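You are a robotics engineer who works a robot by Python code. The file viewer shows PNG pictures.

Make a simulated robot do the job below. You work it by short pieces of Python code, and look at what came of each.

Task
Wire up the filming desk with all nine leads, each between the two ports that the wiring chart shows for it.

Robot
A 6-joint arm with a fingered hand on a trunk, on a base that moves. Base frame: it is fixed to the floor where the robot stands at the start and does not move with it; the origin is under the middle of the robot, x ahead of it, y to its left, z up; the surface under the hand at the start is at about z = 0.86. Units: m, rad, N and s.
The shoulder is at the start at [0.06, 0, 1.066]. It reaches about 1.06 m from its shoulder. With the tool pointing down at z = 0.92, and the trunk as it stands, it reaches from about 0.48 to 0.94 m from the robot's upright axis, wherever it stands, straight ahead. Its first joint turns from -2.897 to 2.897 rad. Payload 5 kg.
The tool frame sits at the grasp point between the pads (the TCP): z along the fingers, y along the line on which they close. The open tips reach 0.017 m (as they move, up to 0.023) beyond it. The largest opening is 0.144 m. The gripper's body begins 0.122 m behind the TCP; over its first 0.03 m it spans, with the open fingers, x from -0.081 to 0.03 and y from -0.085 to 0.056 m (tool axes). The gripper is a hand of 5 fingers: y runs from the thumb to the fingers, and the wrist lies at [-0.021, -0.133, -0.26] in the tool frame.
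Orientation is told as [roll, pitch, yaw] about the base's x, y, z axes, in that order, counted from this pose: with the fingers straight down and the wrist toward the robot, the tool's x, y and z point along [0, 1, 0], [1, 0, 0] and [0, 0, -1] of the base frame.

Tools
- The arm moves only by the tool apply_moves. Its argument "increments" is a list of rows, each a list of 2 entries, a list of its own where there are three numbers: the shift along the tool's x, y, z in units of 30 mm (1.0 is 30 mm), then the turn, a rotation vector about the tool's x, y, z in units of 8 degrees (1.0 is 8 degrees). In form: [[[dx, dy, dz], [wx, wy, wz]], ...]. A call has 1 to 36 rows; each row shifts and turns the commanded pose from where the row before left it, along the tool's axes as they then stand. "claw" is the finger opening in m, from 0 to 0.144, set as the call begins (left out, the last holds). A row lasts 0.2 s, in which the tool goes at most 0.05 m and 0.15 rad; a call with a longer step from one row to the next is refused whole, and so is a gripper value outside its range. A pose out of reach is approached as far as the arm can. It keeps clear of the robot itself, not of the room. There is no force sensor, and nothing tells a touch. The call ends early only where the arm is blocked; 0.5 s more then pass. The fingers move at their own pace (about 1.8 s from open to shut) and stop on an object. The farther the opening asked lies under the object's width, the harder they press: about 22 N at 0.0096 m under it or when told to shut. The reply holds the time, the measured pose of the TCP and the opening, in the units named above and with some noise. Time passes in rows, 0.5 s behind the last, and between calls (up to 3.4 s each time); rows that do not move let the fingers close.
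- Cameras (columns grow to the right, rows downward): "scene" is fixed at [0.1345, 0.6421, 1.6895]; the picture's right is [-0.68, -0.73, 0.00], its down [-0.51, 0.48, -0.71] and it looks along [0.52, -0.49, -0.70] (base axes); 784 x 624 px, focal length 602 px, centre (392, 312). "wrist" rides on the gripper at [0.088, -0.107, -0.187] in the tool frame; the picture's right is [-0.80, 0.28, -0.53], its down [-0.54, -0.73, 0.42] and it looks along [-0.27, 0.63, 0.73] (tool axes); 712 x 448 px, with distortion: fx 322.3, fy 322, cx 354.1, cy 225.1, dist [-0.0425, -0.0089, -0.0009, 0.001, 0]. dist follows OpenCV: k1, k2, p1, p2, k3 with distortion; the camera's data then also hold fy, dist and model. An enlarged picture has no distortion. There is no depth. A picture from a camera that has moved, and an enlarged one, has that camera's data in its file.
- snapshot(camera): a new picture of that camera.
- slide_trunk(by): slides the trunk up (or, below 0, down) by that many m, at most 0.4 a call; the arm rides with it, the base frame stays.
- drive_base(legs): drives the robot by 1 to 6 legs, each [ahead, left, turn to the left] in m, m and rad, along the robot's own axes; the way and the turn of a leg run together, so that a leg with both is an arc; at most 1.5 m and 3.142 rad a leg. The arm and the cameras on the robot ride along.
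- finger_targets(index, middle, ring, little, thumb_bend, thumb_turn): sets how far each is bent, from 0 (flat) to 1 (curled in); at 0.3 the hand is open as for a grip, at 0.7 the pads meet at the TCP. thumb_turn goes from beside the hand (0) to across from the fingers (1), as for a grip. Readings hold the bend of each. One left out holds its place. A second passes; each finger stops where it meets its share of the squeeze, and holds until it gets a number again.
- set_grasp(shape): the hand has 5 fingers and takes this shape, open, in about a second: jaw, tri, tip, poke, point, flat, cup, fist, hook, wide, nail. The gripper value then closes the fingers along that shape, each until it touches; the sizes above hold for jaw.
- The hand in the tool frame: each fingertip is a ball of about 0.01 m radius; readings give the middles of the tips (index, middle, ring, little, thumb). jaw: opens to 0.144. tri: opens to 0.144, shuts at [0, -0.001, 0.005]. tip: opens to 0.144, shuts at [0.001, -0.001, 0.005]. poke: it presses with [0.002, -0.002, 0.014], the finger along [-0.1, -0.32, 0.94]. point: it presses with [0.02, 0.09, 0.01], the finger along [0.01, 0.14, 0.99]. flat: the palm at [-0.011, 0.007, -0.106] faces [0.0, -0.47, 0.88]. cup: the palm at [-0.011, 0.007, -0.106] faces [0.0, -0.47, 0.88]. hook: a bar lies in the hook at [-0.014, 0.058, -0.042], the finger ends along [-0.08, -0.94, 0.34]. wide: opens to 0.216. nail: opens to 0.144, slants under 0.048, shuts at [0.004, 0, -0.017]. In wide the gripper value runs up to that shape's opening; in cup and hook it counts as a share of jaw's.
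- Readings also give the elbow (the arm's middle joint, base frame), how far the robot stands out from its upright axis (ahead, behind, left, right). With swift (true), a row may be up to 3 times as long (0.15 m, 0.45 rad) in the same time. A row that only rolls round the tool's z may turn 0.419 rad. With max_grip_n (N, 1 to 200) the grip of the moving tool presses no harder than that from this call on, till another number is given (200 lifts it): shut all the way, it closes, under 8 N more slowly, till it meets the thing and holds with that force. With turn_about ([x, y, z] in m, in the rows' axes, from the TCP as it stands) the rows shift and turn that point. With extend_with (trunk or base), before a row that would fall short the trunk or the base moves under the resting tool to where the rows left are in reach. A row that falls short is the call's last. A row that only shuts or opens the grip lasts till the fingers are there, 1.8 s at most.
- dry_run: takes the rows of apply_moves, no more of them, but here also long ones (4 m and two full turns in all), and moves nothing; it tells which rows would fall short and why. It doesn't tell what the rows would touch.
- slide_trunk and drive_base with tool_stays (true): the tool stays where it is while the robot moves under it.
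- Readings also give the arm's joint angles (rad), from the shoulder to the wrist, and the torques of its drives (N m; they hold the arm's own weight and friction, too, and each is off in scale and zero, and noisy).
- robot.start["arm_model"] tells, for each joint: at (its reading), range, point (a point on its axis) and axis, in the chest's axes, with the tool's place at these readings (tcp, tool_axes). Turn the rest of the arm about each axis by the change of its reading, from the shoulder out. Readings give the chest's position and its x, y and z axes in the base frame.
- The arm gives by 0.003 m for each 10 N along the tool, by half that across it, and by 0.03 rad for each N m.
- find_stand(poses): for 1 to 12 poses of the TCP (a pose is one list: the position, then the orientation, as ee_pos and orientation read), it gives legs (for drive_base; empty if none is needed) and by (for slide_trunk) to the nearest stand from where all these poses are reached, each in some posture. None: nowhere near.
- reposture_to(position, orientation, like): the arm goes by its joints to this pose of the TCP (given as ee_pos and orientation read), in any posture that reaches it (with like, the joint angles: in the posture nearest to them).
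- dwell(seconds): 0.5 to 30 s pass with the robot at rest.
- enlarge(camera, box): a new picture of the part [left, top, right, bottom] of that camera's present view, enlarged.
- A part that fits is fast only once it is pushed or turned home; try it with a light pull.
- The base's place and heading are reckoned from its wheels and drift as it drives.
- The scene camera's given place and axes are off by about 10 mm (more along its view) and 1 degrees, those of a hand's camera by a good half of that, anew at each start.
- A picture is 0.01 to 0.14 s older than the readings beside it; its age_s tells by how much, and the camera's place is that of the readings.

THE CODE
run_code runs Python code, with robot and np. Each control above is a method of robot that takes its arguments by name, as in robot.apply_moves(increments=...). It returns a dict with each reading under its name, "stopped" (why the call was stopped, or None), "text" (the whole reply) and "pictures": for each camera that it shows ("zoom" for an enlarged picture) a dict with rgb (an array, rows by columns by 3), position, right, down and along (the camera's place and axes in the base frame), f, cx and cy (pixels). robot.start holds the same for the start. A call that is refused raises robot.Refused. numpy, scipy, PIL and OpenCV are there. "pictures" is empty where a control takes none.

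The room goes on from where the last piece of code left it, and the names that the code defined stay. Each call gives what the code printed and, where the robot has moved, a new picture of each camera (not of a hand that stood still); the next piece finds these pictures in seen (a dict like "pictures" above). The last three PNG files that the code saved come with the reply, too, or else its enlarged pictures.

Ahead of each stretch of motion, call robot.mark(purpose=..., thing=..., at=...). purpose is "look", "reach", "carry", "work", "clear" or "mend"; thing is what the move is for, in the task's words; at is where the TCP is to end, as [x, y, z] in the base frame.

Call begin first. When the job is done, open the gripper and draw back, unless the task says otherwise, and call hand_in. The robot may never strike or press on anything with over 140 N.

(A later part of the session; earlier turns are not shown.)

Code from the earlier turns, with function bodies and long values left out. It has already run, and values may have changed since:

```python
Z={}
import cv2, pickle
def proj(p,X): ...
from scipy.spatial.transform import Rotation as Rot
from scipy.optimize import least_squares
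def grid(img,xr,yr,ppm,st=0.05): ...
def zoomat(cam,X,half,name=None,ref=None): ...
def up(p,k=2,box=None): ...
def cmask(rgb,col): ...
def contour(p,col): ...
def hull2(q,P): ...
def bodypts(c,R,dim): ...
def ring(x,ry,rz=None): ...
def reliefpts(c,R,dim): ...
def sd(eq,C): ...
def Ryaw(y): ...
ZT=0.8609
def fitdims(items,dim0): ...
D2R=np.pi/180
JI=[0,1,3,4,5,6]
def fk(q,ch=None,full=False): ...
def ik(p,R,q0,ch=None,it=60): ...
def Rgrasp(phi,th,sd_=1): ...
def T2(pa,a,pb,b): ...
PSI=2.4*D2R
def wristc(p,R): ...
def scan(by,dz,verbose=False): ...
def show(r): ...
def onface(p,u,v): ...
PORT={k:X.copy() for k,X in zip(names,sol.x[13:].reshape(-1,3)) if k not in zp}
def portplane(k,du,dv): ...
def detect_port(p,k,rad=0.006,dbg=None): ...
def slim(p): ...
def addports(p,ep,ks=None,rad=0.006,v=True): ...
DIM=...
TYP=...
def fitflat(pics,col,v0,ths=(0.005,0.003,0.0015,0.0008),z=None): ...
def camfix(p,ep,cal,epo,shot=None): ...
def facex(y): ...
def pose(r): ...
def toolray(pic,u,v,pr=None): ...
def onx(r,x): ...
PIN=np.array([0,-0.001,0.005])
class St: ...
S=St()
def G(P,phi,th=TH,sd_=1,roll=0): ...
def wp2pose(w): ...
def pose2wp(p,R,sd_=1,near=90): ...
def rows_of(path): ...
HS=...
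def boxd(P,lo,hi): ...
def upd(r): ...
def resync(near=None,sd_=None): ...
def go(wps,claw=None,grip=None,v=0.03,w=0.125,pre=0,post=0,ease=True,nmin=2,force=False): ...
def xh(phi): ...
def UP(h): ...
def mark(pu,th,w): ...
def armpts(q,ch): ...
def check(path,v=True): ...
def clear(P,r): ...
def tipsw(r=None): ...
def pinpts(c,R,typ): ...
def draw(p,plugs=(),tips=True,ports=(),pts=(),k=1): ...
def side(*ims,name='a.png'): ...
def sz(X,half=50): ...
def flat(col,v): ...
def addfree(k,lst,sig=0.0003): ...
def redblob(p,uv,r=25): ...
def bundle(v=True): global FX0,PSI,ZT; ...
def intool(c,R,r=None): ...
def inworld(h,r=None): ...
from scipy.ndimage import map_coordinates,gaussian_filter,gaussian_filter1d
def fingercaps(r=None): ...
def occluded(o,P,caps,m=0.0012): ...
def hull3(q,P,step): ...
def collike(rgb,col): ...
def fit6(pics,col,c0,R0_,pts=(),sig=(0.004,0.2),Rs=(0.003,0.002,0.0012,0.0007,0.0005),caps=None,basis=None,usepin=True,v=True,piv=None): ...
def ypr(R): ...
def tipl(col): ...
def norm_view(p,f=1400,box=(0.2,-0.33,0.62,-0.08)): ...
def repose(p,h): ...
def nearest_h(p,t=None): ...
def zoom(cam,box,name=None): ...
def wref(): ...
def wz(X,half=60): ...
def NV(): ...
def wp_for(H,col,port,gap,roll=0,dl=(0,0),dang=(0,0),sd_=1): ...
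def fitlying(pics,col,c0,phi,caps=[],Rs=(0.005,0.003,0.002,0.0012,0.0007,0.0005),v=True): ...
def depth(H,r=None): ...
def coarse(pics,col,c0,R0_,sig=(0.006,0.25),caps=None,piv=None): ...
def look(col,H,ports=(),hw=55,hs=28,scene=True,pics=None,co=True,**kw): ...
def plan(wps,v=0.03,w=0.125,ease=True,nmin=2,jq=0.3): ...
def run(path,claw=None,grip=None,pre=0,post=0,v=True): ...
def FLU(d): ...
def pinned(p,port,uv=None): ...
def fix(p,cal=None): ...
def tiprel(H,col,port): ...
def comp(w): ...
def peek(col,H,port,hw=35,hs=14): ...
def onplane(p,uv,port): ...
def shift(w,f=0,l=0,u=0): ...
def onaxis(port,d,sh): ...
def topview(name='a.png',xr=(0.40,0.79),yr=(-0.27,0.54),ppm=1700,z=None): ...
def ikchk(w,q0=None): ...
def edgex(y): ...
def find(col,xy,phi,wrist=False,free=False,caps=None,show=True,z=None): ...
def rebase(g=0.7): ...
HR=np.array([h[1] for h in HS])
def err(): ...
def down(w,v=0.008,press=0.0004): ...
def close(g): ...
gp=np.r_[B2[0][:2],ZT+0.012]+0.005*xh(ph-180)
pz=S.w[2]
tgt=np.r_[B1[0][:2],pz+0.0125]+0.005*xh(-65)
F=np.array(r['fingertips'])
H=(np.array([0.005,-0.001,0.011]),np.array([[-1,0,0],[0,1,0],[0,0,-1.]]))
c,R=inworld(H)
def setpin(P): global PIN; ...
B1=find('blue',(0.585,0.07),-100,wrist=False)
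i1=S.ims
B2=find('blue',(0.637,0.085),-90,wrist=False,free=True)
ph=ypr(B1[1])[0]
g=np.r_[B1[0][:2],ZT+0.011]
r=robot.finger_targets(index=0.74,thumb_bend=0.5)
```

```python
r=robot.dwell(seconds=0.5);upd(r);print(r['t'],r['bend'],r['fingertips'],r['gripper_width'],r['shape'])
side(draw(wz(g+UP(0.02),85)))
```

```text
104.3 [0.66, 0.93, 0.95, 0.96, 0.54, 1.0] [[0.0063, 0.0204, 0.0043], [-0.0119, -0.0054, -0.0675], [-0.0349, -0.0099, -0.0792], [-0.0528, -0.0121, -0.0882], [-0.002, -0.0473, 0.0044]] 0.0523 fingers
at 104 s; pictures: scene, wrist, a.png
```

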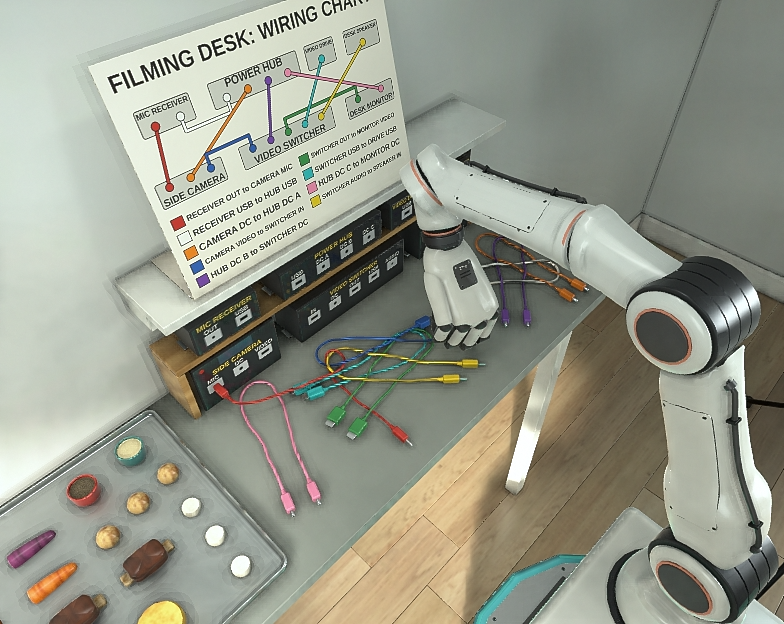

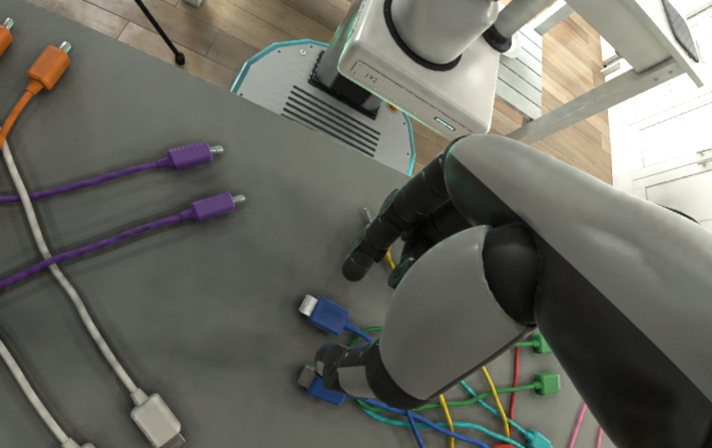

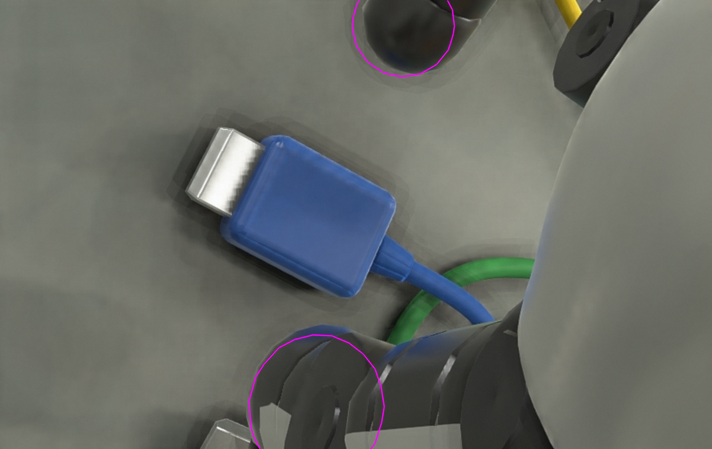

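```python
r=run([G(g+UP(0.025),ph,0,1,16),G(g+UP(0.022),ph,0,1,16)],grip=20)
print(r['t'],r['bend'],r['fingertips'],r['gripper_width'],r['shape'])
r=robot.finger_targets(index=0.74,thumb_bend=0.5);upd(r);print(r['t'],r['bend'],r['fingertips'],r['gripper_width'],r['shape'])
a=wz(g+UP(0.02),100);side(draw(a))
```

```text
t 105.2 err mm [-0.1  0.8 -0.9] mrad [-1. -1.  2.] w 0.0347 tq [-0.57, -22.51, 0.84, -15.77, -0.1, 1.08, -0.19]
105.2 [0.73, 0.93, 0.95, 0.96, 0.55, 1.0] [[0.0075, 0.0028, -0.0013], [-0.0119, -0.0054, -0.0675], [-0.0349, -0.0099, -0.0792], [-0.0528, -0.0121, -0.0882], [-0.002, -0.0473, 0.0044]] 0.0347 fingers
106.1 [0.74, 0.93, 0.95, 0.96, 0.55, 1.0] [[0.0082, -0.0034, -0.0026], [-0.0119, -0.0054, -0.0675], [-0.0349, -0.0099, -0.0792], [-0.0528, -0.0121, -0.0882], [-0.002, -0.0473, 0.0044]] 0.0303 fingers
at 106 s; pictures: scene, wrist, a.png
```

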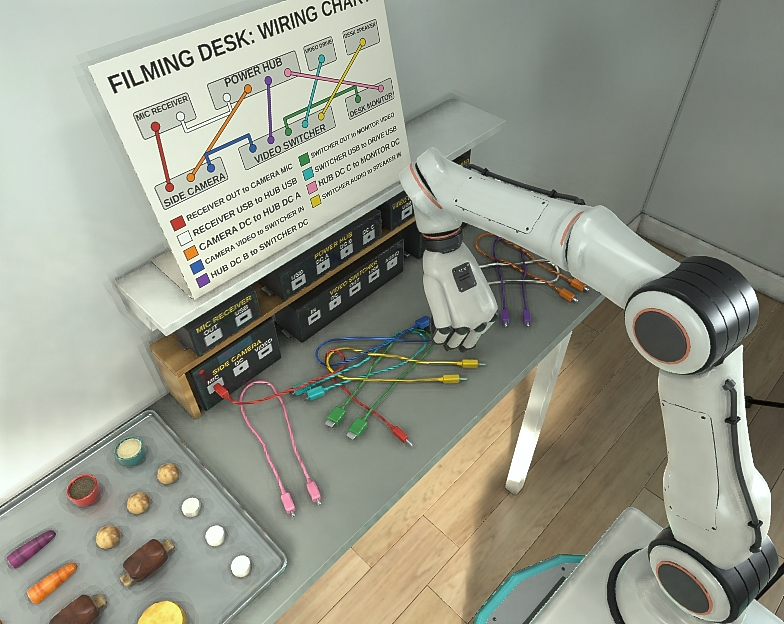

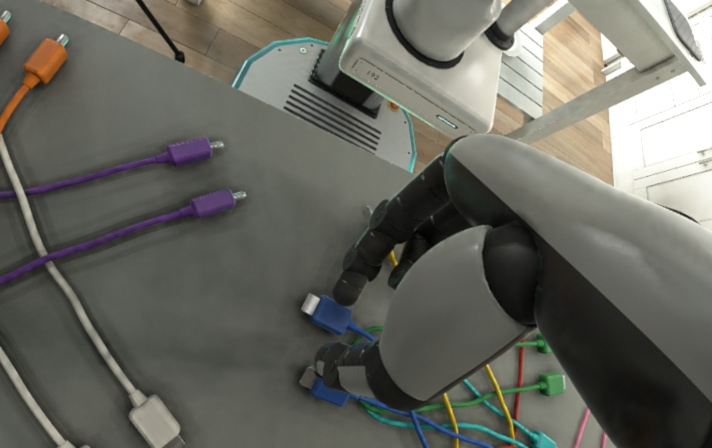

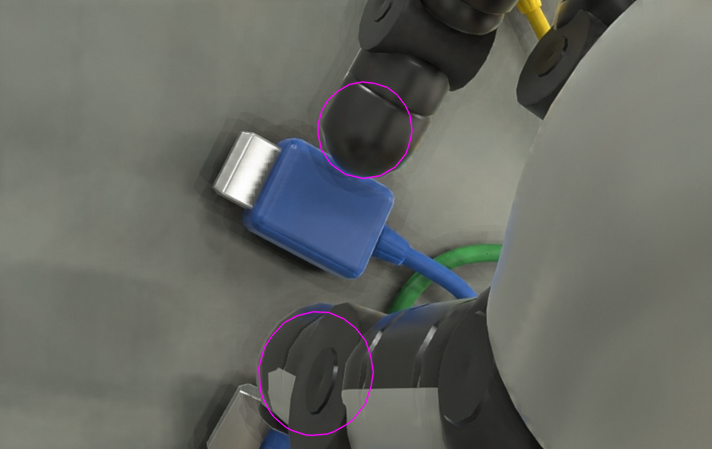

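```python
print('DIP',onx(toolray(a,382,13,pose(S.last)),0.0185))
def wp_line(P,phi,ti,tt,th=0):
    "tool pose with the line thumb->index level and across a plug of heading phi"
    m=np.array(ti)-np.array(tt);m/=np.linalg.norm(m);z=np.array([0,0,1.]);z=z-m*(m@z);z/=np.linalg.norm(z)
    B=np.c_[np.cross(m,z),m,z];R=Rgrasp(phi*D2R,th*D2R)@B.T
    return pose2wp(np.array(P)-R@PIN,R,1,phi)
ti=np.array([0.008,-0.003,-0.0025]);tt=np.array([-0.0018,-0.0473,0.0044])
setpin((ti+tt)/2)
B1w=fit6([wz(B1[0],60)],'blue',*B1,sig=(0.004,0.004,0.0002,0.01,0.01,0.2));print(B1w[0],ypr(B1w[1]))
ph=ypr(B1w[1])[0];g=np.r_[B1w[0][:2],ZT+0.0105]-0.001*xh(ph)
w=wp_line(g,ph+4,ti,[-0.0015,-0.04,0.0044]);print(w)
HR[2]=0.008
go([shift(w,0,0,0.011)],v=0.01)
down(w,v=0.005)
r=run([S.w],grip=5)
r=robot.finger_targets(thumb_bend=0.7);upd(r);print(r['t'],r['bend'],r['fingertips'],r['gripper_width'],(tipsw()[[0,4],2]-ZT))
side(draw(wz(g,80)))
```

```text
DIP [ 0.0185  0.0141 -0.015 ]
fit d [-1.2 -2.1 -0. ] [-0.1 -0.1  2.6] +- [0.2 0.1 0.2] [0.6 0.6 0.5] n [98, 85] rms 0.14
[0.5819 0.0737 0.8672] [-98.8  -0.1  -0.1]
[   0.5821    0.0747    0.8717 -109.4231   -2.572     1.        9.9138]
rows 2 clear rack/shelf/chart/table [0.077 0.016 0.025 0.018] [(1, 53), (1, 52), (1, 67), (1, 2)] lim 0.47 q6 2.17 dq 0.07 err 0.0000 [ 0.14  0.42  1.39 -0.67  2.23  2.53]
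t 107.0 err mm [0.2 0.6 0. ] mrad [ 0. -0. -7.] w 0.0304 tq [-0.04, -25.07, 0.72, -14.14, 0.47, 1.29, -0.15]
rows 4 clear rack/shelf/chart/table [0.071 0.014 0.023 0.007] [(3, 52), (3, 67), (3, 67), (3, 2)] lim 0.45 q6 2.19 dq 0.02 err 0.0000 [ 0.14  0.43  1.42 -0.64  2.19  2.55]
t 108.1 err mm [-0.1 -0.1 -0.8] mrad [-1. -2. -7.] w 0.0298 tq [-0.2, -23.85, 1.19, -14.84, 0.43, 1.23, -0.22]
  pinch height 9.4 mm, d torque [-0.2  1.2  0.5 -0.7 -0.  -0.1 -0.1]
t 108.8 err mm [-0.2  0.1 -0.8] mrad [ 0. -2. -5.] w 0.0295 tq [-0.47, -23.2, 0.96, -14.45, 0.32, 1.29, -0.23]
110.0 [0.74, 0.93, 0.95, 0.96, 0.57, 1.0] [[0.007, -0.0031, -0.0034], [-0.0119, -0.0054, -0.0675], [-0.0349, -0.0099, -0.0792], [-0.0528, -0.0121, -0.0882], [-0.0035, -0.044, 0.0064]] 0.0286 [0.0115 0.0096]
at 110 s; pictures: scene, wrist, a.png
```

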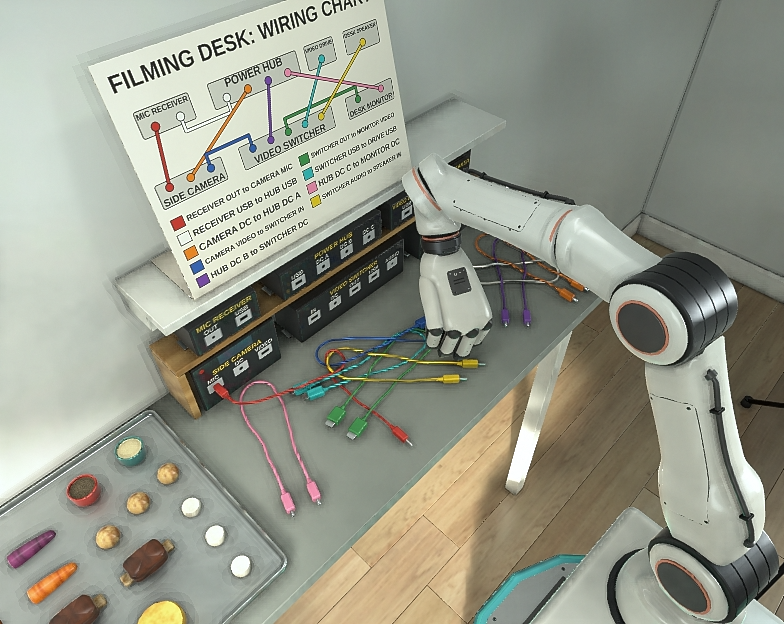

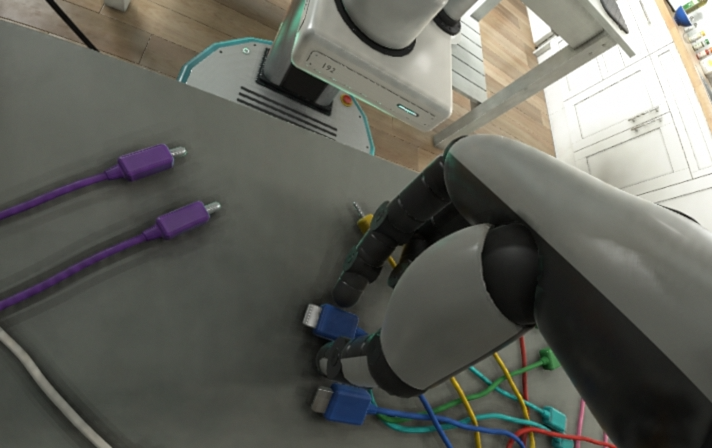

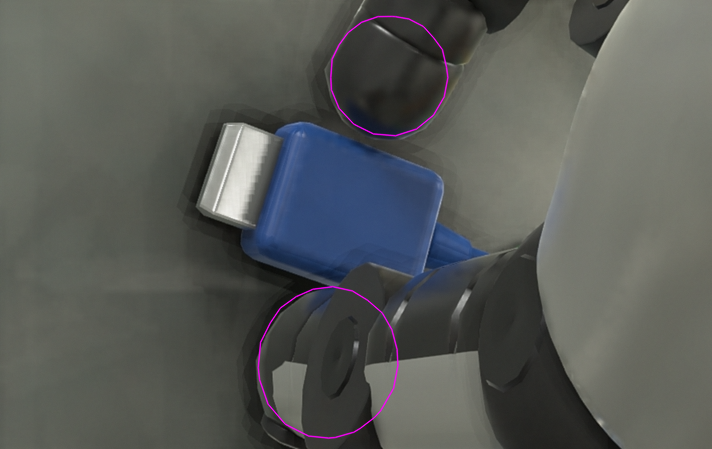

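```python
r=run([S.w,S.w],grip=8);print(r['bend'],r['fingertips'][0],r['fingertips'][4],(tipsw()[[0,4],2]-ZT))
side(draw(wz(g,80)))
```

```text
t 110.5 err mm [-0.1 -0.8  1.1] mrad [-3. -8. -5.] w 0.0288 tq [-0.44, -22.53, 0.55, -13.28, 0.56, 1.44, -0.19]
[0.74, 0.93, 0.95, 0.96, 0.57, 1.0] [0.007, -0.0031, -0.0034] [-0.0035, -0.044, 0.0064] [0.0116 0.0097]
at 111 s; pictures: scene, wrist, a.png
```

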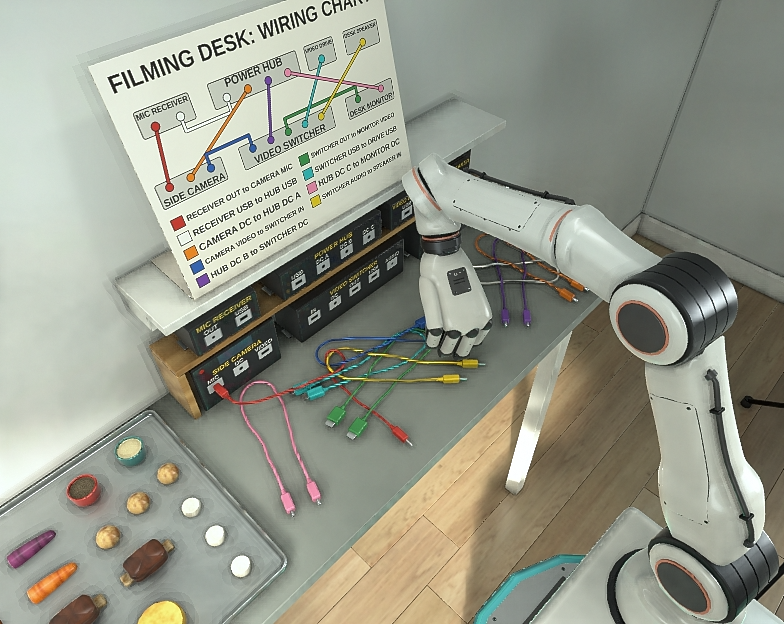

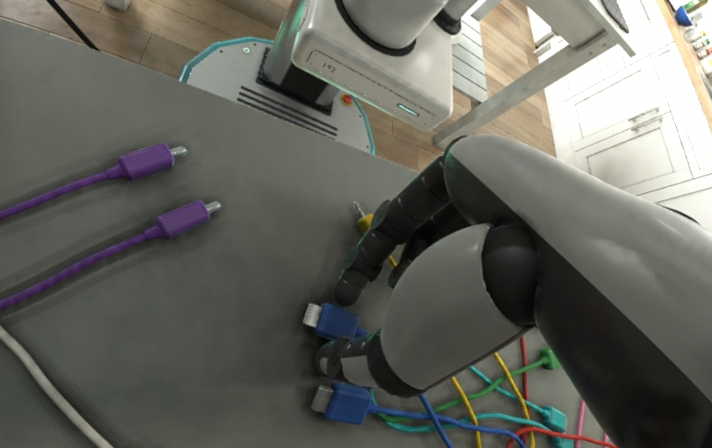

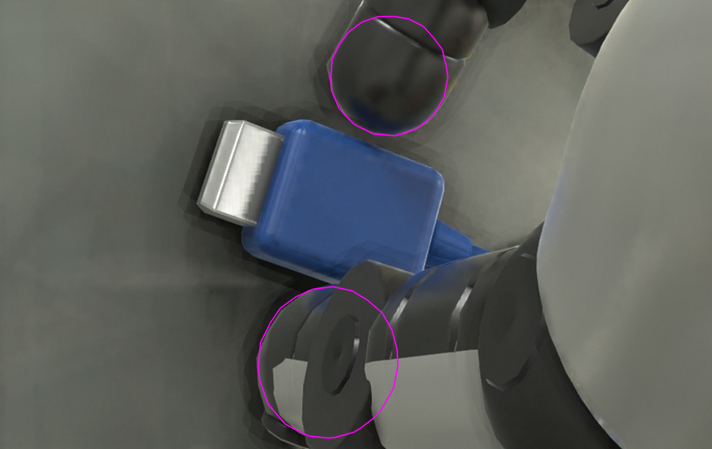

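```python
w=shift(S.w,0,0,0.0015);w[6]+=3
r=run([w])
r=robot.finger_targets(thumb_bend=0.7);upd(r);print(r['t'],r['bend'],r['fingertips'][0],r['fingertips'][4],r['gripper_width'],(tipsw()[[0,4],2]-ZT),err(),r['joint torques'])
side(draw(wz(g,80)))
```

```text
t 111.2 err mm [-0.4  0.3 -0.7] mrad [-0.  3. -7.] w 0.0269 tq [0.27, -22.88, 0.7, -15.42, 0.29, 1.26, -0.17]
112.5 [0.74, 0.93, 0.95, 0.96, 0.68, 1.0] [0.0075, -0.0009, -0.0017] [-0.0052, -0.0365, 0.0073] 0.0228 [0.0086 0.0085] [-0.0007  0.0002  0.    ] [-0.4, -21.3, 0.73, -13.17, 0.71, 1.31, -0.15]
at 112 s; pictures: scene, wrist, a.png
```

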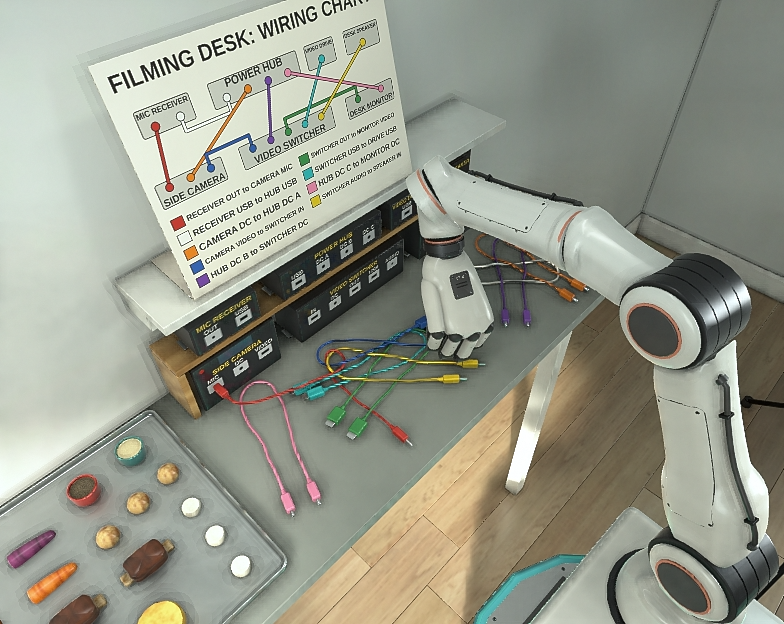

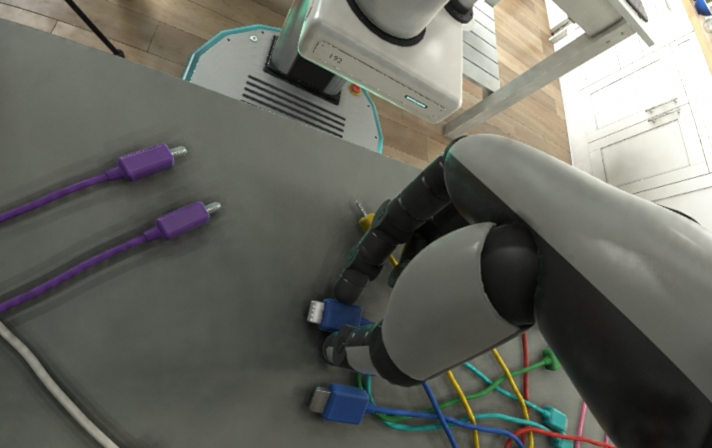

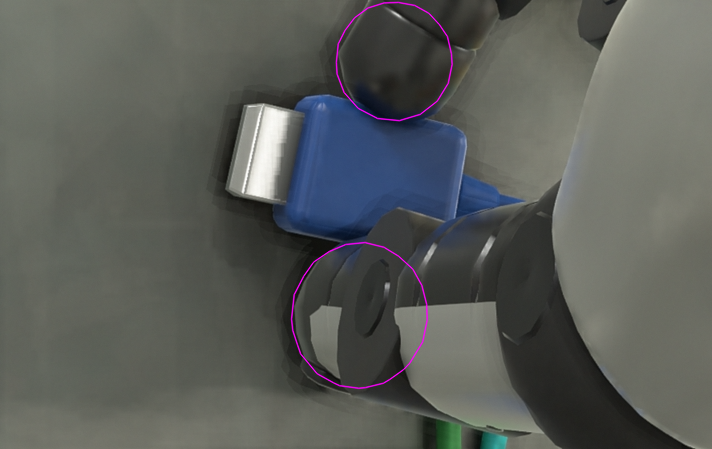

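```python
BF=np.eye(3)
def wp2pose(w):
    R=Rgrasp(w[3]*D2R,w[4]*D2R,w[5]);R=Rot.from_rotvec(w[6]*D2R*np.array([np.cos(w[3]*D2R),np.sin(w[3]*D2R),0])).as_matrix()@R@BF.T
    return w[:3]-R@PIN,R
def pose2wp(p,R,sd_=1,near=90):
    y=(R@BF)[:,1];phi=np.arctan2(sd_*y[0],-sd_*y[1])/D2R;phi+=360*round((near-phi)/360)
    def f(x): return Rot.from_matrix(wp2pose(G([0,0,0],x[0],x[1],sd_,x[2]))[1]@R.T).as_rotvec()
    x=least_squares(f,[phi,20,0]).x
    return G(p+R@PIN,x[0],x[1],sd_,x[2])
def setframe(ti=None,tt=None):
    global BF
    if ti is None: BF=np.eye(3);setpin([0,-0.001,0.005]);return
    m=np.array(ti)-np.array(tt);m/=np.linalg.norm(m);z=np.array([0,0,1.]);z=z-m*(m@z);z/=np.linalg.norm(z)
    BF=np.c_[np.cross(m,z),m,z];setpin((np.array(ti)+np.array(tt))/2)
setframe([0.0075,-0.0015,-0.002],[-0.004,-0.037,0.007]);print(S.w)
def clear(P,r):
    d=(facex(P[:,1])-P[:,0])*np.cos(PSI);Q=np.c_[d,P[:,1],P[:,2]]
    rack=boxd(Q,np.array([-1,-0.225,0]),np.array([0.002,0.503,1.07]))
    shelf=boxd(Q,np.array([-1,-0.23,1.10]),np.array([0.044,0.507,1.119]))
    chart=np.sqrt(np.maximum(0,(Q[:,0]-0.034+(np.maximum(Q[:,2],1.12)-1.12)*0.236)*0.973)**2+np.maximum(0,1.12-Q[:,2])**2+np.maximum(0,np.maximum(Q[:,1]-0.456,-0.03-Q[:,1]))**2)
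    e=edgex(P[:,1])-P[:,0];h=P[:,2]-ZT;tab=np.where(e>0,np.hypot(e,np.maximum(h,0)),h)
    return np.c_[rack,shelf,chart,tab]-r[:,None]
HS[11]=((-0.037,0.043,-0.053),.0135);HS[12]=((-0.036,0.002,-0.053),.0135);HS[13]=((-0.058,0.03,-0.065),.0135);HS[14]=((-0.055,-0.003,-0.063),.0135)
HP=np.array([h[0] for h in HS]);HR=np.array([h[1] for h in HS]);HR[2]=0.008
c,R=fit6([wz(g,60)],'blue',np.r_[S.w[:2],ZT+0.006],Ryaw(S.w[3]*D2R),sig=(0.004,0.004,0.0002,0.01,0.01,0.2));print(c,ypr(R));H=intool(c,R);depth(H)
for y in(0.10,0.04):
  for th in(40,46):
    E_=[edgex(y)+0.008,y,ZT+0.0115]
    check(plan([G(S.w[:3]+[-0.01,-0.005,0.02],S.w[3],3),G([0.48,y,ZT+0.035],-95,20),G(E_,-88,30),G(E_,-88,th)]))
```

```text
[  0.5772   0.0772   0.87   -91.3749   1.5622   1.      -0.4878]
fit d [-1.2 -2.2 -0. ] [ 0.  -0.2 -1.6] +- [0.2 0.1 0.2] [0.6 0.5 0.5] n [62, 83] rms 0.09
[0.5751 0.0784 0.8672] [-93.   -0.2   0. ]
tips in plug frame (mm) [[1.3, -18.3, 2.6], [-0.7, 20.5, 2.5]]
rows 9 clear rack/shelf/chart/table [0.098 0.037 0.046 0.01 ] [(0, 53), (0, 52), (0, 67), (8, 14)] lim -0.29 q6 1.90 dq 0.13 err 0.0000 [-0.29  0.08  2.01 -0.96  1.92  3.29]
rows 10 clear rack/shelf/chart/table [0.098 0.037 0.046 0.001] [(0, 53), (0, 52), (0, 67), (9, 14)] lim -0.37 q6 1.90 dq 0.13 err 0.0000 [-0.34  0.12  2.01 -1.04  1.95  3.37]
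rows 9 clear rack/shelf/chart/table [0.098 0.037 0.047 0.01 ] [(0, 53), (0, 52), (0, 67), (8, 14)] lim -0.21 q6 1.84 dq 0.13 err 0.0000 [-0.16  0.05  2.04 -1.    1.86  3.22]
rows 10 clear rack/shelf/chart/table [0.098 0.037 0.046 0.001] [(0, 53), (0, 52), (0, 67), (9, 14)] lim -0.31 q6 1.84 dq 0.13 err 0.0000 [-0.21  0.08  2.05 -1.07  1.87  3.31]
at 112 s; pictures: 242_zoom.png
```

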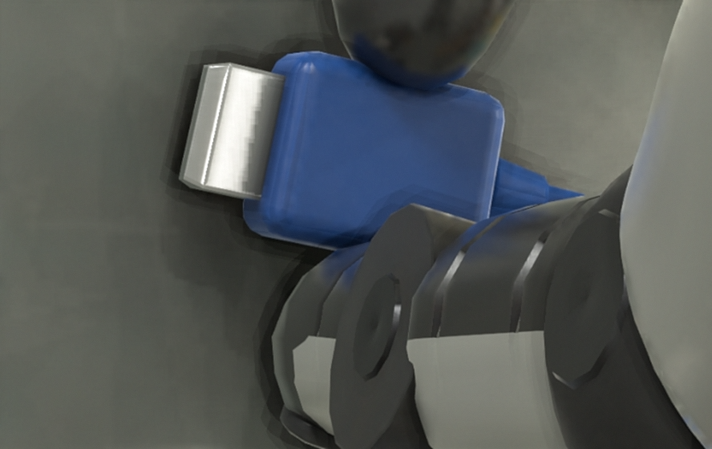

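```python
def ikw(w,ch,q0=np.array([-0.3,0.3,0,1.6,-1.2,1.5,2.3])):
    q,e=ik(*wp2pose(w),q0,ch,it=100);return q[JI].round(2),round(e,3)
ch0=np.array(S.last['chest position'])
for dch in([0,0,0],[0,0,-0.12],[-0.05,0,-0.12]):
    print(dch);ch=ch0+dch
    for ph_ in(-88,-60,-30): print('  edge',ph_,ikw(G([edgex(0.08)+0.015,0.08,0.873],ph_,45),ch))
    for k in('cam_dc','sw_in','sw_aud','mon_dc','rec_out','hub_a','spk_in'): print('  ',k,ikw(G(PORT[k]-0.016*NV(),2.4,43),ch))
    for y in(0.45,0.3,0.1,-0.1): print('  edge 92',y,ikw(G([edgex(y),y,0.87],92,45,1,-20),ch,np.array([0.3,0.1,0,2,0.9,1.2,-1.5])))
    for y in(0.48,0.28,0.1,-0.2): print('  pick 180/215',y,ikw(G([0.49,y,0.87],180,0),ch,np.array([0.3,0.3,0,1.6,0,1.5,-2.])),ikw(G([0.49,y,0.87],215,0),ch,np.array([0.3,0.3,0,1.6,0,1.5,-2.5])))
```

```text
[0, 0, 0]
  edge -88 (array([-0.28,  0.11,  2.01, -1.04,  1.92,  3.33]), np.float64(0.0))
  edge -60 (array([-0.35, -0.13,  2.28, -1.12,  1.66,  3.16]), np.float64(0.0))
  edge -30 (array([-0.29, -0.45,  2.54, -1.14,  1.29,  2.85]), np.float64(0.0))
   cam_dc (array([-0.56,  0.39,  1.54, -1.04,  1.23,  2.49]), np.float64(0.0))
   sw_in (array([-0.28,  0.22,  1.76, -0.95,  0.98,  2.38]), np.float64(0.0))
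   sw_aud (array([ 0.12,  0.2 ,  1.79, -0.71,  0.72,  2.01]), np.float64(0.0))
   mon_dc (array([ 0.47,  0.38,  1.54, -0.33,  0.66,  1.43]), np.float64(0.0))
   rec_out (array([-0.6 ,  0.39,  1.29, -1.08,  1.51,  2.26]), np.float64(0.0))
   hub_a (array([-0.22,  0.15,  1.61, -0.88,  1.16,  2.09]), np.float64(0.0))
   spk_in (array([ 0.42,  0.3 ,  1.41, -0.4 ,  0.92,  1.37]), np.float64(0.0))
  edge 92 0.45 (array([-0.42, -0.36,  2.56,  1.36,  0.29, -0.65]), np.float64(0.0))
  edge 92 0.3 (array([ 0.16, -0.4 ,  2.6 ,  1.05,  0.83, -1.  ]), np.float64(0.0))
  edge 92 0.1 (array([ 0.75, -0.09,  2.33,  0.7 ,  1.33, -1.43]), np.float64(0.0))
  edge 92 -0.1 (array([ 1.03,  0.32,  1.82,  0.44,  1.64, -1.59]), np.float64(0.0))
  pick 180/215 0.48 (array([-0.6 ,  0.19,  1.73, -0.  ,  1.01, -1.09]), np.float64(0.0)) (array([-0.57,  0.26,  1.64,  0.07,  1.3 , -1.86]), np.float64(0.0))
  pick 180/215 0.28 (array([-0.2 , -0.03,  1.98,  0.11,  1.12, -1.59]), np.float64(0.0)) (array([-0.19,  0.06,  1.89,  0.04,  1.44, -2.28]), np.float64(0.0))
  pick 180/215 0.1 (array([ 0.23, -0.02,  1.98,  0.09,  1.33, -2.07]), np.float64(0.0)) (array([ 0.21,  0.06,  1.88, -0.09,  1.64, -2.71]), np.float64(0.0))
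  pick 180/215 -0.2 (array([ 0.76,  0.39,  1.46, -0.12,  1.72, -2.66]), np.float64(0.0)) (array([ 0.72,  0.45,  1.37, -0.41,  2.03, -3.31]), np.float64(0.0))
[0, 0, -0.12]
  edge -88 (array([-0.28,  0.01,  1.82, -1.3 ,  2.34,  2.96]), np.float64(0.0))
  edge -60 (array([-0.35, -0.25,  2.07, -1.28,  2.02,  2.8 ]), np.float64(0.0))
  edge -30 (array([-0.29, -0.55,  2.3 , -1.18,  1.61,  2.49]), np.float64(0.0))
   cam_dc (array([-0.56,  0.34,  1.31, -1.07,  1.5 ,  2.21]), np.float64(0.0))
   sw_in (array([-0.28,  0.16,  1.54, -0.92,  1.25,  2.09]), np.float64(0.0))
   sw_aud (array([ 0.12,  0.14,  1.57, -0.66,  1.02,  1.74]), np.float64(0.0))
   mon_dc (array([ 0.47,  0.34,  1.31, -0.38,  0.99,  1.28]), np.float64(0.0))
   rec_out (array([-0.6 ,  0.45,  0.9 , -1.2 ,  1.86,  1.92]), np.float64(0.0))
   hub_a (array([-0.22,  0.17,  1.29, -0.92,  1.48,  1.81]), np.float64(0.0))
   spk_in (array([ 0.42,  0.34,  1.06, -0.49,  1.29,  1.2 ]), np.float64(0.0))
  edge 92 0.45 (array([-0.42, -0.51,  2.36,  0.44,  0.53,  0.18]), np.float64(0.0))
  edge 92 0.3 (array([ 0.16, -0.55,  2.39,  0.67,  1.03, -0.6 ]), np.float64(0.0))
  edge 92 0.1 (array([ 0.75, -0.24,  2.15,  0.52,  1.55, -1.21]), np.float64(0.0))
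  edge 92 -0.1 (array([ 1.03,  0.21,  1.66,  0.31,  1.86, -1.48]), np.float64(0.0))
  pick 180/215 0.48 (array([-0.6 ,  0.15,  1.49, -0.16,  1.34, -1.12]), np.float64(0.0)) (array([-0.57,  0.23,  1.39, -0.09,  1.63, -1.86]), np.float64(0.0))
  pick 180/215 0.28 (array([-0.2 , -0.08,  1.74, -0.07,  1.45, -1.58]), np.float64(0.0)) (array([-0.19,  0.01,  1.65, -0.13,  1.78, -2.3 ]), np.float64(0.0))
  pick 180/215 0.1 (array([ 0.23, -0.07,  1.73, -0.08,  1.66, -2.07]), np.float64(0.0)) (array([ 0.21,  0.02,  1.64, -0.27,  2.01, -2.77]), np.float64(0.0))
  pick 180/215 -0.2 (array([ 0.76,  0.37,  1.19, -0.31,  2.1 , -2.73]), np.float64(0.0)) (array([ 0.72,  0.45,  1.08, -0.7 ,  2.5 , -3.54]), np.float64(0.0))
[-0.05, 0, -0.12]
  edge -88 (array([-0.26,  0.14,  1.66, -1.33,  2.35,  2.92]), np.float64(0.0))
  edge -60 (array([-0.31, -0.11,  1.95, -1.27,  1.97,  2.8 ]), np.float64(0.0))
  edge -30 (array([-0.24, -0.4 ,  2.2 , -1.15,  1.52,  2.52]), np.float64(0.0))
   cam_dc (array([-0.51,  0.49,  1.1 , -1.06,  1.54,  2.12]), np.float64(0.0))
   sw_in (array([-0.26,  0.31,  1.35, -0.91,  1.28,  2.03]), np.float64(0.0))
   sw_aud (array([ 0.11,  0.29,  1.38, -0.67,  1.07,  1.72]), np.float64(0.0))
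   mon_dc (array([ 0.43,  0.49,  1.09, -0.42,  1.07,  1.29]), np.float64(0.0))
   rec_out (array([-0.55,  0.67,  0.55, -1.24,  1.97,  1.75]), np.float64(0.0))
   hub_a (array([-0.2 ,  0.33,  1.07, -0.92,  1.52,  1.75]), np.float64(0.0))
   spk_in (array([ 0.39,  0.53,  0.79, -0.54,  1.4 ,  1.18]), np.float64(0.0))
  edge 92 0.45 (array([-0.36, -0.36,  2.25,  0.57,  0.54,  0.01]), np.float64(0.0))
  edge 92 0.3 (array([ 0.13, -0.39,  2.28,  0.71,  0.97, -0.62]), np.float64(0.0))
  edge 92 0.1 (array([ 0.66, -0.13,  2.05,  0.57,  1.46, -1.14]), np.float64(0.0))
  edge 92 -0.1 (array([ 0.95,  0.29,  1.56,  0.36,  1.8 , -1.38]), np.float64(0.0))
  pick 180/215 0.48 (array([-0.55,  0.28,  1.33, -0.16,  1.4 , -1.18]), np.float64(0.0)) (array([-0.52,  0.37,  1.2 , -0.12,  1.71, -1.92]), np.float64(0.0))
  pick 180/215 0.28 (array([-0.18,  0.06,  1.59, -0.07,  1.48, -1.6 ]), np.float64(0.0)) (array([-0.17,  0.15,  1.48, -0.14,  1.82, -2.32]), np.float64(0.0))
  pick 180/215 0.1 (array([ 0.2 ,  0.07,  1.58, -0.09,  1.67, -2.04]), np.float64(0.0)) (array([ 0.19,  0.16,  1.47, -0.27,  2.03, -2.75]), np.float64(0.0))
  pick 180/215 -0.2 (array([ 0.71,  0.5 ,  1.  , -0.33,  2.15, -2.68]), np.float64(0.0)) (array([ 0.67,  0.6 ,  0.85, -0.78,  2.64, -3.58]), np.float64(0.0))
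at 112 s; pictures: none, as the robot has not moved
```

```python
E_=np.array([edgex(0.06)+0.020,0.06,ZT+0.0115])
mark('carry','blue lead',G(E_,-60,50))
r=go([G(S.w[:3]+[-0.004,-0.002,0.012],S.w[3]+2,3),G([0.53,0.06,ZT+0.036],-75,18)])
print(r['fingertips'][0],r['fingertips'][4])
r=robot.slide_trunk(by=-0.12,tool_stays=True);upd(r);print(r['t'],r['stopped'],err(),r['chest position'],r['joint angles'])
resync()
H=look('blue',H)
```

```text
rows 6 clear rack/shelf/chart/table [0.096 0.036 0.045 0.016] [(0, 52), (0, 52), (0, 67), (0, 2)] lim 0.38 q6 1.96 dq 0.07 err 0.0000 [ 0.    0.16  1.72 -0.84  1.96  2.62]
t 114.2 err mm [-0.1 -0.  -1. ] mrad [ 3.  0. -1.] w 0.0228 tq [-0.56, -18.49, 1.14, -15.64, -1.01, 0.58, -0.16]
[0.0065, 0.0003, -0.0016] [-0.0054, -0.0359, 0.0069]
116.8 None [-0.0002 -0.0002 -0.0007] [0.0005, 0.1471, 0.7974] [0.005, 0.141, 0.0, 1.459, -1.117, 2.4, 2.285]
fit d [ 0.  -0.1 -0.4] [-6.3 -2.1  1.1] +- [1.1 0.3 1.8] [3.  1.6 0.6] n [55, 78, 0, 0] rms 0.09
plug [0.527  0.0601 0.8895] [-75.1 -24.1  -3.6] in tool [-0.     -0.0145  0.008 ] tip moved in hand [-1.8  1.3 -0. ]
tips in plug frame (mm) [[2.3, -18.2, 4.2], [2.2, 20.7, 7.4]]
at 117 s; pictures: scene, wrist, a.png
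```

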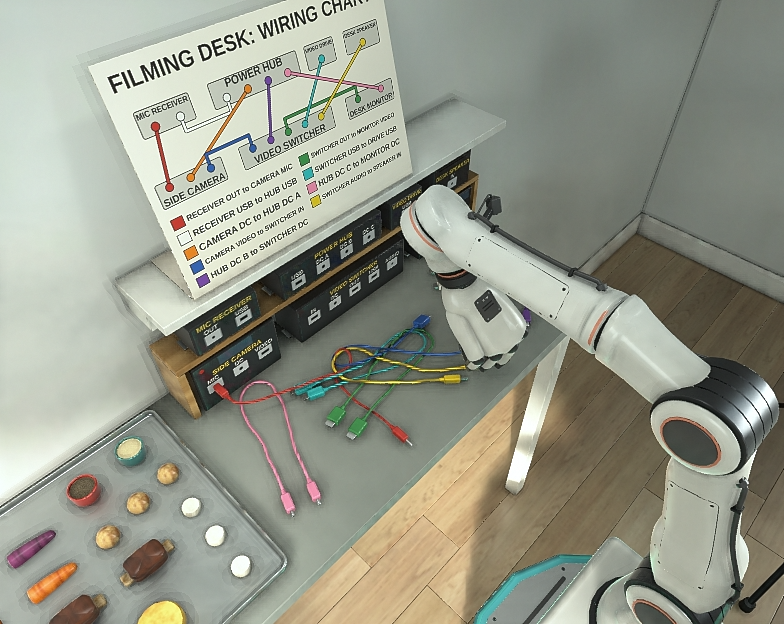

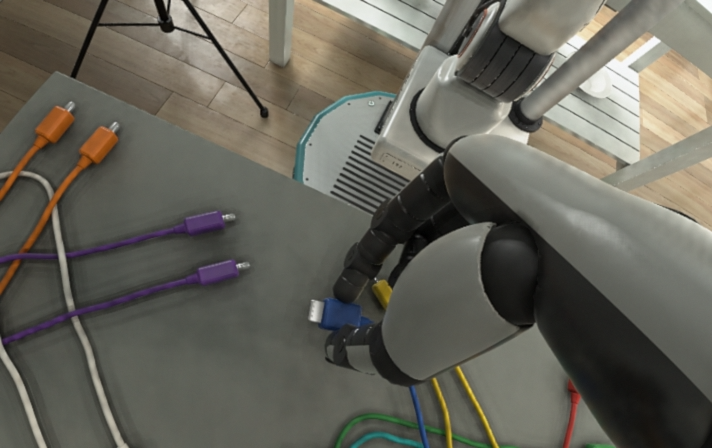

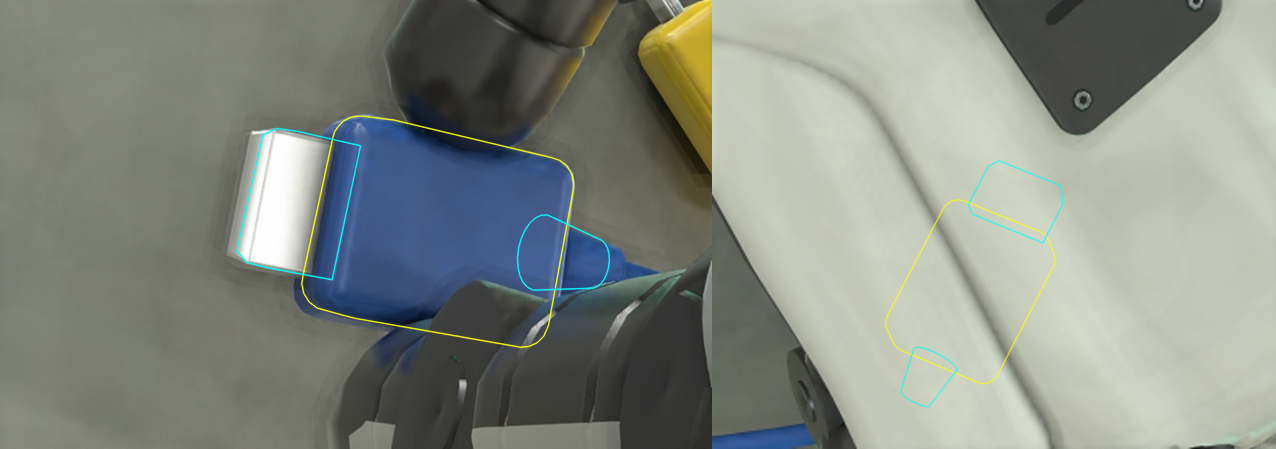

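```python
def score(pics,col,c,R,caps=None):
    typ=TYP[col];caps=fingercaps() if caps is None else caps;I=np.eye(3);O=np.zeros(3);Pb,Pp,Pr=bodypts(O,I,DIM[typ]),pinpts(O,I,typ),reliefpts(O,I,DIM[typ]);tot=[]
    for p in pics:
        if '_lk' not in p: p['_lk']=collike(p['rgb'],col);p['_im']=cv2.GaussianBlur(p['rgb'],(0,0),1.2).astype(np.float32)
        q=fix(p);k=q['f']/((c-q['position'])@q['along']);st=k*0.0005;h,w=p['_lk'].shape
        Xb,nb,eb=hull3(q,c+Pb@R.T,st);Xp,np_,ep=hull3(q,c+Pp@R.T,st);_,_,er=hull3(q,c+Pr@R.T,st);ub,up_=proj(q,Xb).T,proj(q,Xp).T
        okb=(sd(ep,ub)>k*0.0008)&(sd(er,ub)>k*0.001)&~occluded(q['position'],Xb,caps);okp=(sd(eb,up_)>k*0.001)&~occluded(q['position'],Xp,caps);d=max(2.5,0.0003*k)
        sm=lambda im,u:map_coordinates(im,[u[:,1]-.5,u[:,0]-.5],order=1,mode='nearest')
        tot+=list(np.clip((sm(p['_lk'],ub-d*nb)-sm(p['_lk'],ub+d*nb))/0.5,0,1)[okb])
        tot+=list(np.clip(np.sqrt(sum((sm(p['_im'][...,j],up_-d*np_)-sm(p['_im'][...,j],up_+d*np_))**2 for j in range(3)))/35,0,1)[okp])
    return np.mean(tot) if tot else 0
def fingercaps(r=None):
    r=r or S.last;p,R=pose(r);F=np.array(r['fingertips']);i,t=F[0],F[4]
    si=np.radians(32+max(0,r['bend'][0]-0.68)*370);st=np.radians(27+(t[1]+0.0166)*600)
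    dip=i+0.021*np.array([0,np.sin(si),-np.cos(si)]);pip=np.array([i[0]+0.002,0.037,-0.048]);ip=t+0.031*np.array([0,-np.sin(st),-np.cos(st)]);mp=np.array([0.001,-0.046+0.3*(t[1]+0.0166),-0.069])
    caps=[(i,dip,.0095),(dip,dip,.0135),(dip,pip,.011),(pip,pip,.015),(pip,[0.012,0.038,-0.10],.013),(t,ip,.011),(ip,ip,.017),(ip,mp,.013),(mp,[0.004,-0.04,-0.11],.021)]
    return [(p+R@np.array(a),p+R@np.array(b),r_) for a,b,r_ in caps]
def handfit(pics,col,H,pitches=(0,),sig=(0.002,0.0012,0.0015,0.07,0.15,0.07),v=True,**kw):
    c0,R0_=inworld(H);p,Rt=pose(S.last);pv=R0_.T@(p+Rt@PIN-c0);out=[]
    for dp in pitches:
        R=R0_@Rot.from_euler('y',dp*D2R).as_matrix();c=c0+R0_@pv-R@pv
        c,R=fit6(pics,col,c,R,sig=sig,piv=pv,Rs=(0.002,0.0012,0.0007,0.0005),v=False,**kw);out.append((score(pics,col,c,R),c,R))
    if v: print('starts',[(round(o[0],2),ypr(o[2])[1]) for o in out])
    _,c,R=max(out,key=lambda o:o[0]);H2=intool(c,R)
    if v: print('plug',c,ypr(R),'tilt in hand %.1f'%tilt(H2));depth(H2)
    return H2
def tilt(H): a=BF.T@H[1][:,0];return np.arctan2(a[2],a[0])/D2R
def view(pics,col,H,ports=(),h=400):
    c,R=inworld(H);side(*[cv2.resize(i,None,fx=h/i.shape[0],fy=h/i.shape[0],interpolation=cv2.INTER_AREA) for i in [draw(p,[(col,c,R)],tips=False,ports=ports) for p in pics]])
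def Hideal(back,below,th):
    "plug held `back` behind its middle and `below` under the pinch line, at hand tilt th"
    R=BF@Rgrasp(0,th*D2R).T;return PIN+R@np.array([back,0,-below]),R
H=handfit(S.pics[:1],'blue',Hideal(0,0.003,0),pitches=(-15,0,15,30));view(S.pics[:1],'blue',H)
```

```text
starts [(np.float32(0.75), np.float64(-26.3)), (np.float32(0.82), np.float64(-21.0)), (np.float32(0.81), np.float64(-20.4)), (np.float32(0.63), np.float64(28.2))]
plug [0.5279 0.0592 0.8938] [-75.5 -21.   -0.2] tilt in hand -3.2
tips in plug frame (mm) [[-0.5, -18.5, 1.8], [-0.9, 20.6, 2.7]]
at 117 s; pictures: a.png
```

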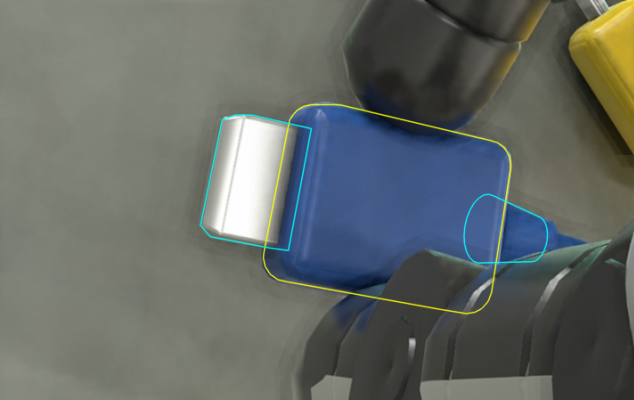

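```python
print(S.w, S.p)
print(S.last['text'][:2500])
r1=robot.snapshot(camera='scene'); r2=robot.snapshot(camera='wrist')
from PIL import Image
Image.fromarray(r1['pictures']['scene']['rgb']).save('s.png')
Image.fromarray(r2['pictures']['wrist']['rgb']).save('w.png')
```

```text
[  0.5298   0.0597   0.8965 -75.0674  17.7831   1.       0.0279] [0.5108 0.0616 0.8925]
t: 116.8
ee_pos: [0.5108, 0.0616, 0.8925]
orientation: [0.235, 0.312, -3.12]
gripper_width: 0.0228
shape: fingers
bend: [0.73, 0.93, 0.95, 0.96, 0.68, 1.0]
fingertips: [[0.0065, 0.0003, -0.0016], [-0.0119, -0.0054, -0.0675], [-0.0349, -0.0099, -0.0792], [-0.0528, -0.0121, -0.0882], [-0.0054, -0.0359, 0.0069]]
joint angles: [0.005, 0.141, 0.0, 1.459, -1.117, 2.4, 2.285]
joint torques: [-0.4, -18.17, 0.91, -15.79, -0.91, 0.12, -0.14]
elbow: [0.1495, 0.1476, 1.1398]
trunk travel left (down, up): [-0.205, 0.385]
robot x, y, heading: [-0.0036, 0.1432, -0.001]
stands out: [0.63, 0.319, 0.319, 0.319]
chest position: [0.0005, 0.1471, 0.7974]
chest axes: [[1.0, -0.0021, -0.0008], [0.0021, 1.0, -0.0004], [0.0008, 0.0004, 1.0]]
at 117 s; pictures: s.png, w.png
```

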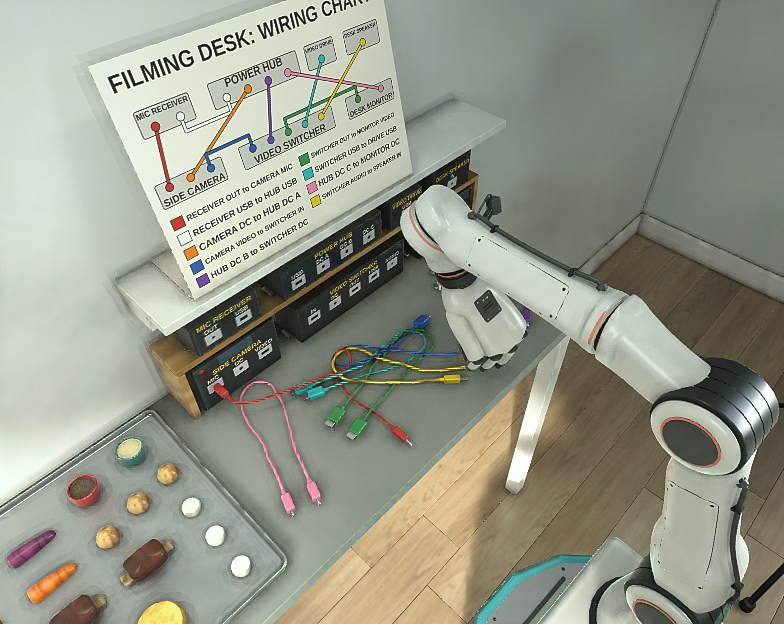

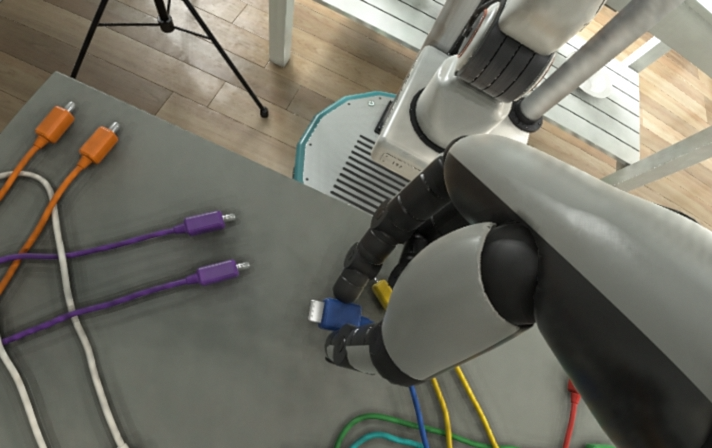

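```python
print(HP.shape,HR.shape); print(np.c_[HP,HR].round(3)[:80])
topview()
```

```text
(20, 3) (20,)
[[ 0.     0.02   0.005  0.01 ]
 [ 0.    -0.022  0.004  0.01 ]
 [ 0.002  0.028 -0.013  0.008]
 [ 0.005  0.039 -0.047  0.015]
 [ 0.01   0.038 -0.1    0.017]
 [ 0.    -0.04  -0.03   0.018]
 [ 0.002 -0.05  -0.07   0.02 ]
 [ 0.005 -0.045 -0.11   0.028]
 [ 0.    -0.05  -0.16   0.033]
 [-0.015  0.045 -0.043  0.014]
 [-0.014  0.003 -0.045  0.014]
 [-0.037  0.043 -0.053  0.014]
 [-0.036  0.002 -0.053  0.014]
 [-0.058  0.03  -0.065  0.014]
 [-0.055 -0.003 -0.063  0.014]
 [-0.064  0.03  -0.095  0.018]
 [-0.03   0.042 -0.09   0.017]
 [-0.06  -0.03  -0.15   0.025]
 [ 0.091 -0.118 -0.206  0.018]
 [-0.021 -0.085 -0.197  0.04 ]]
at 117 s; pictures: a.png
```

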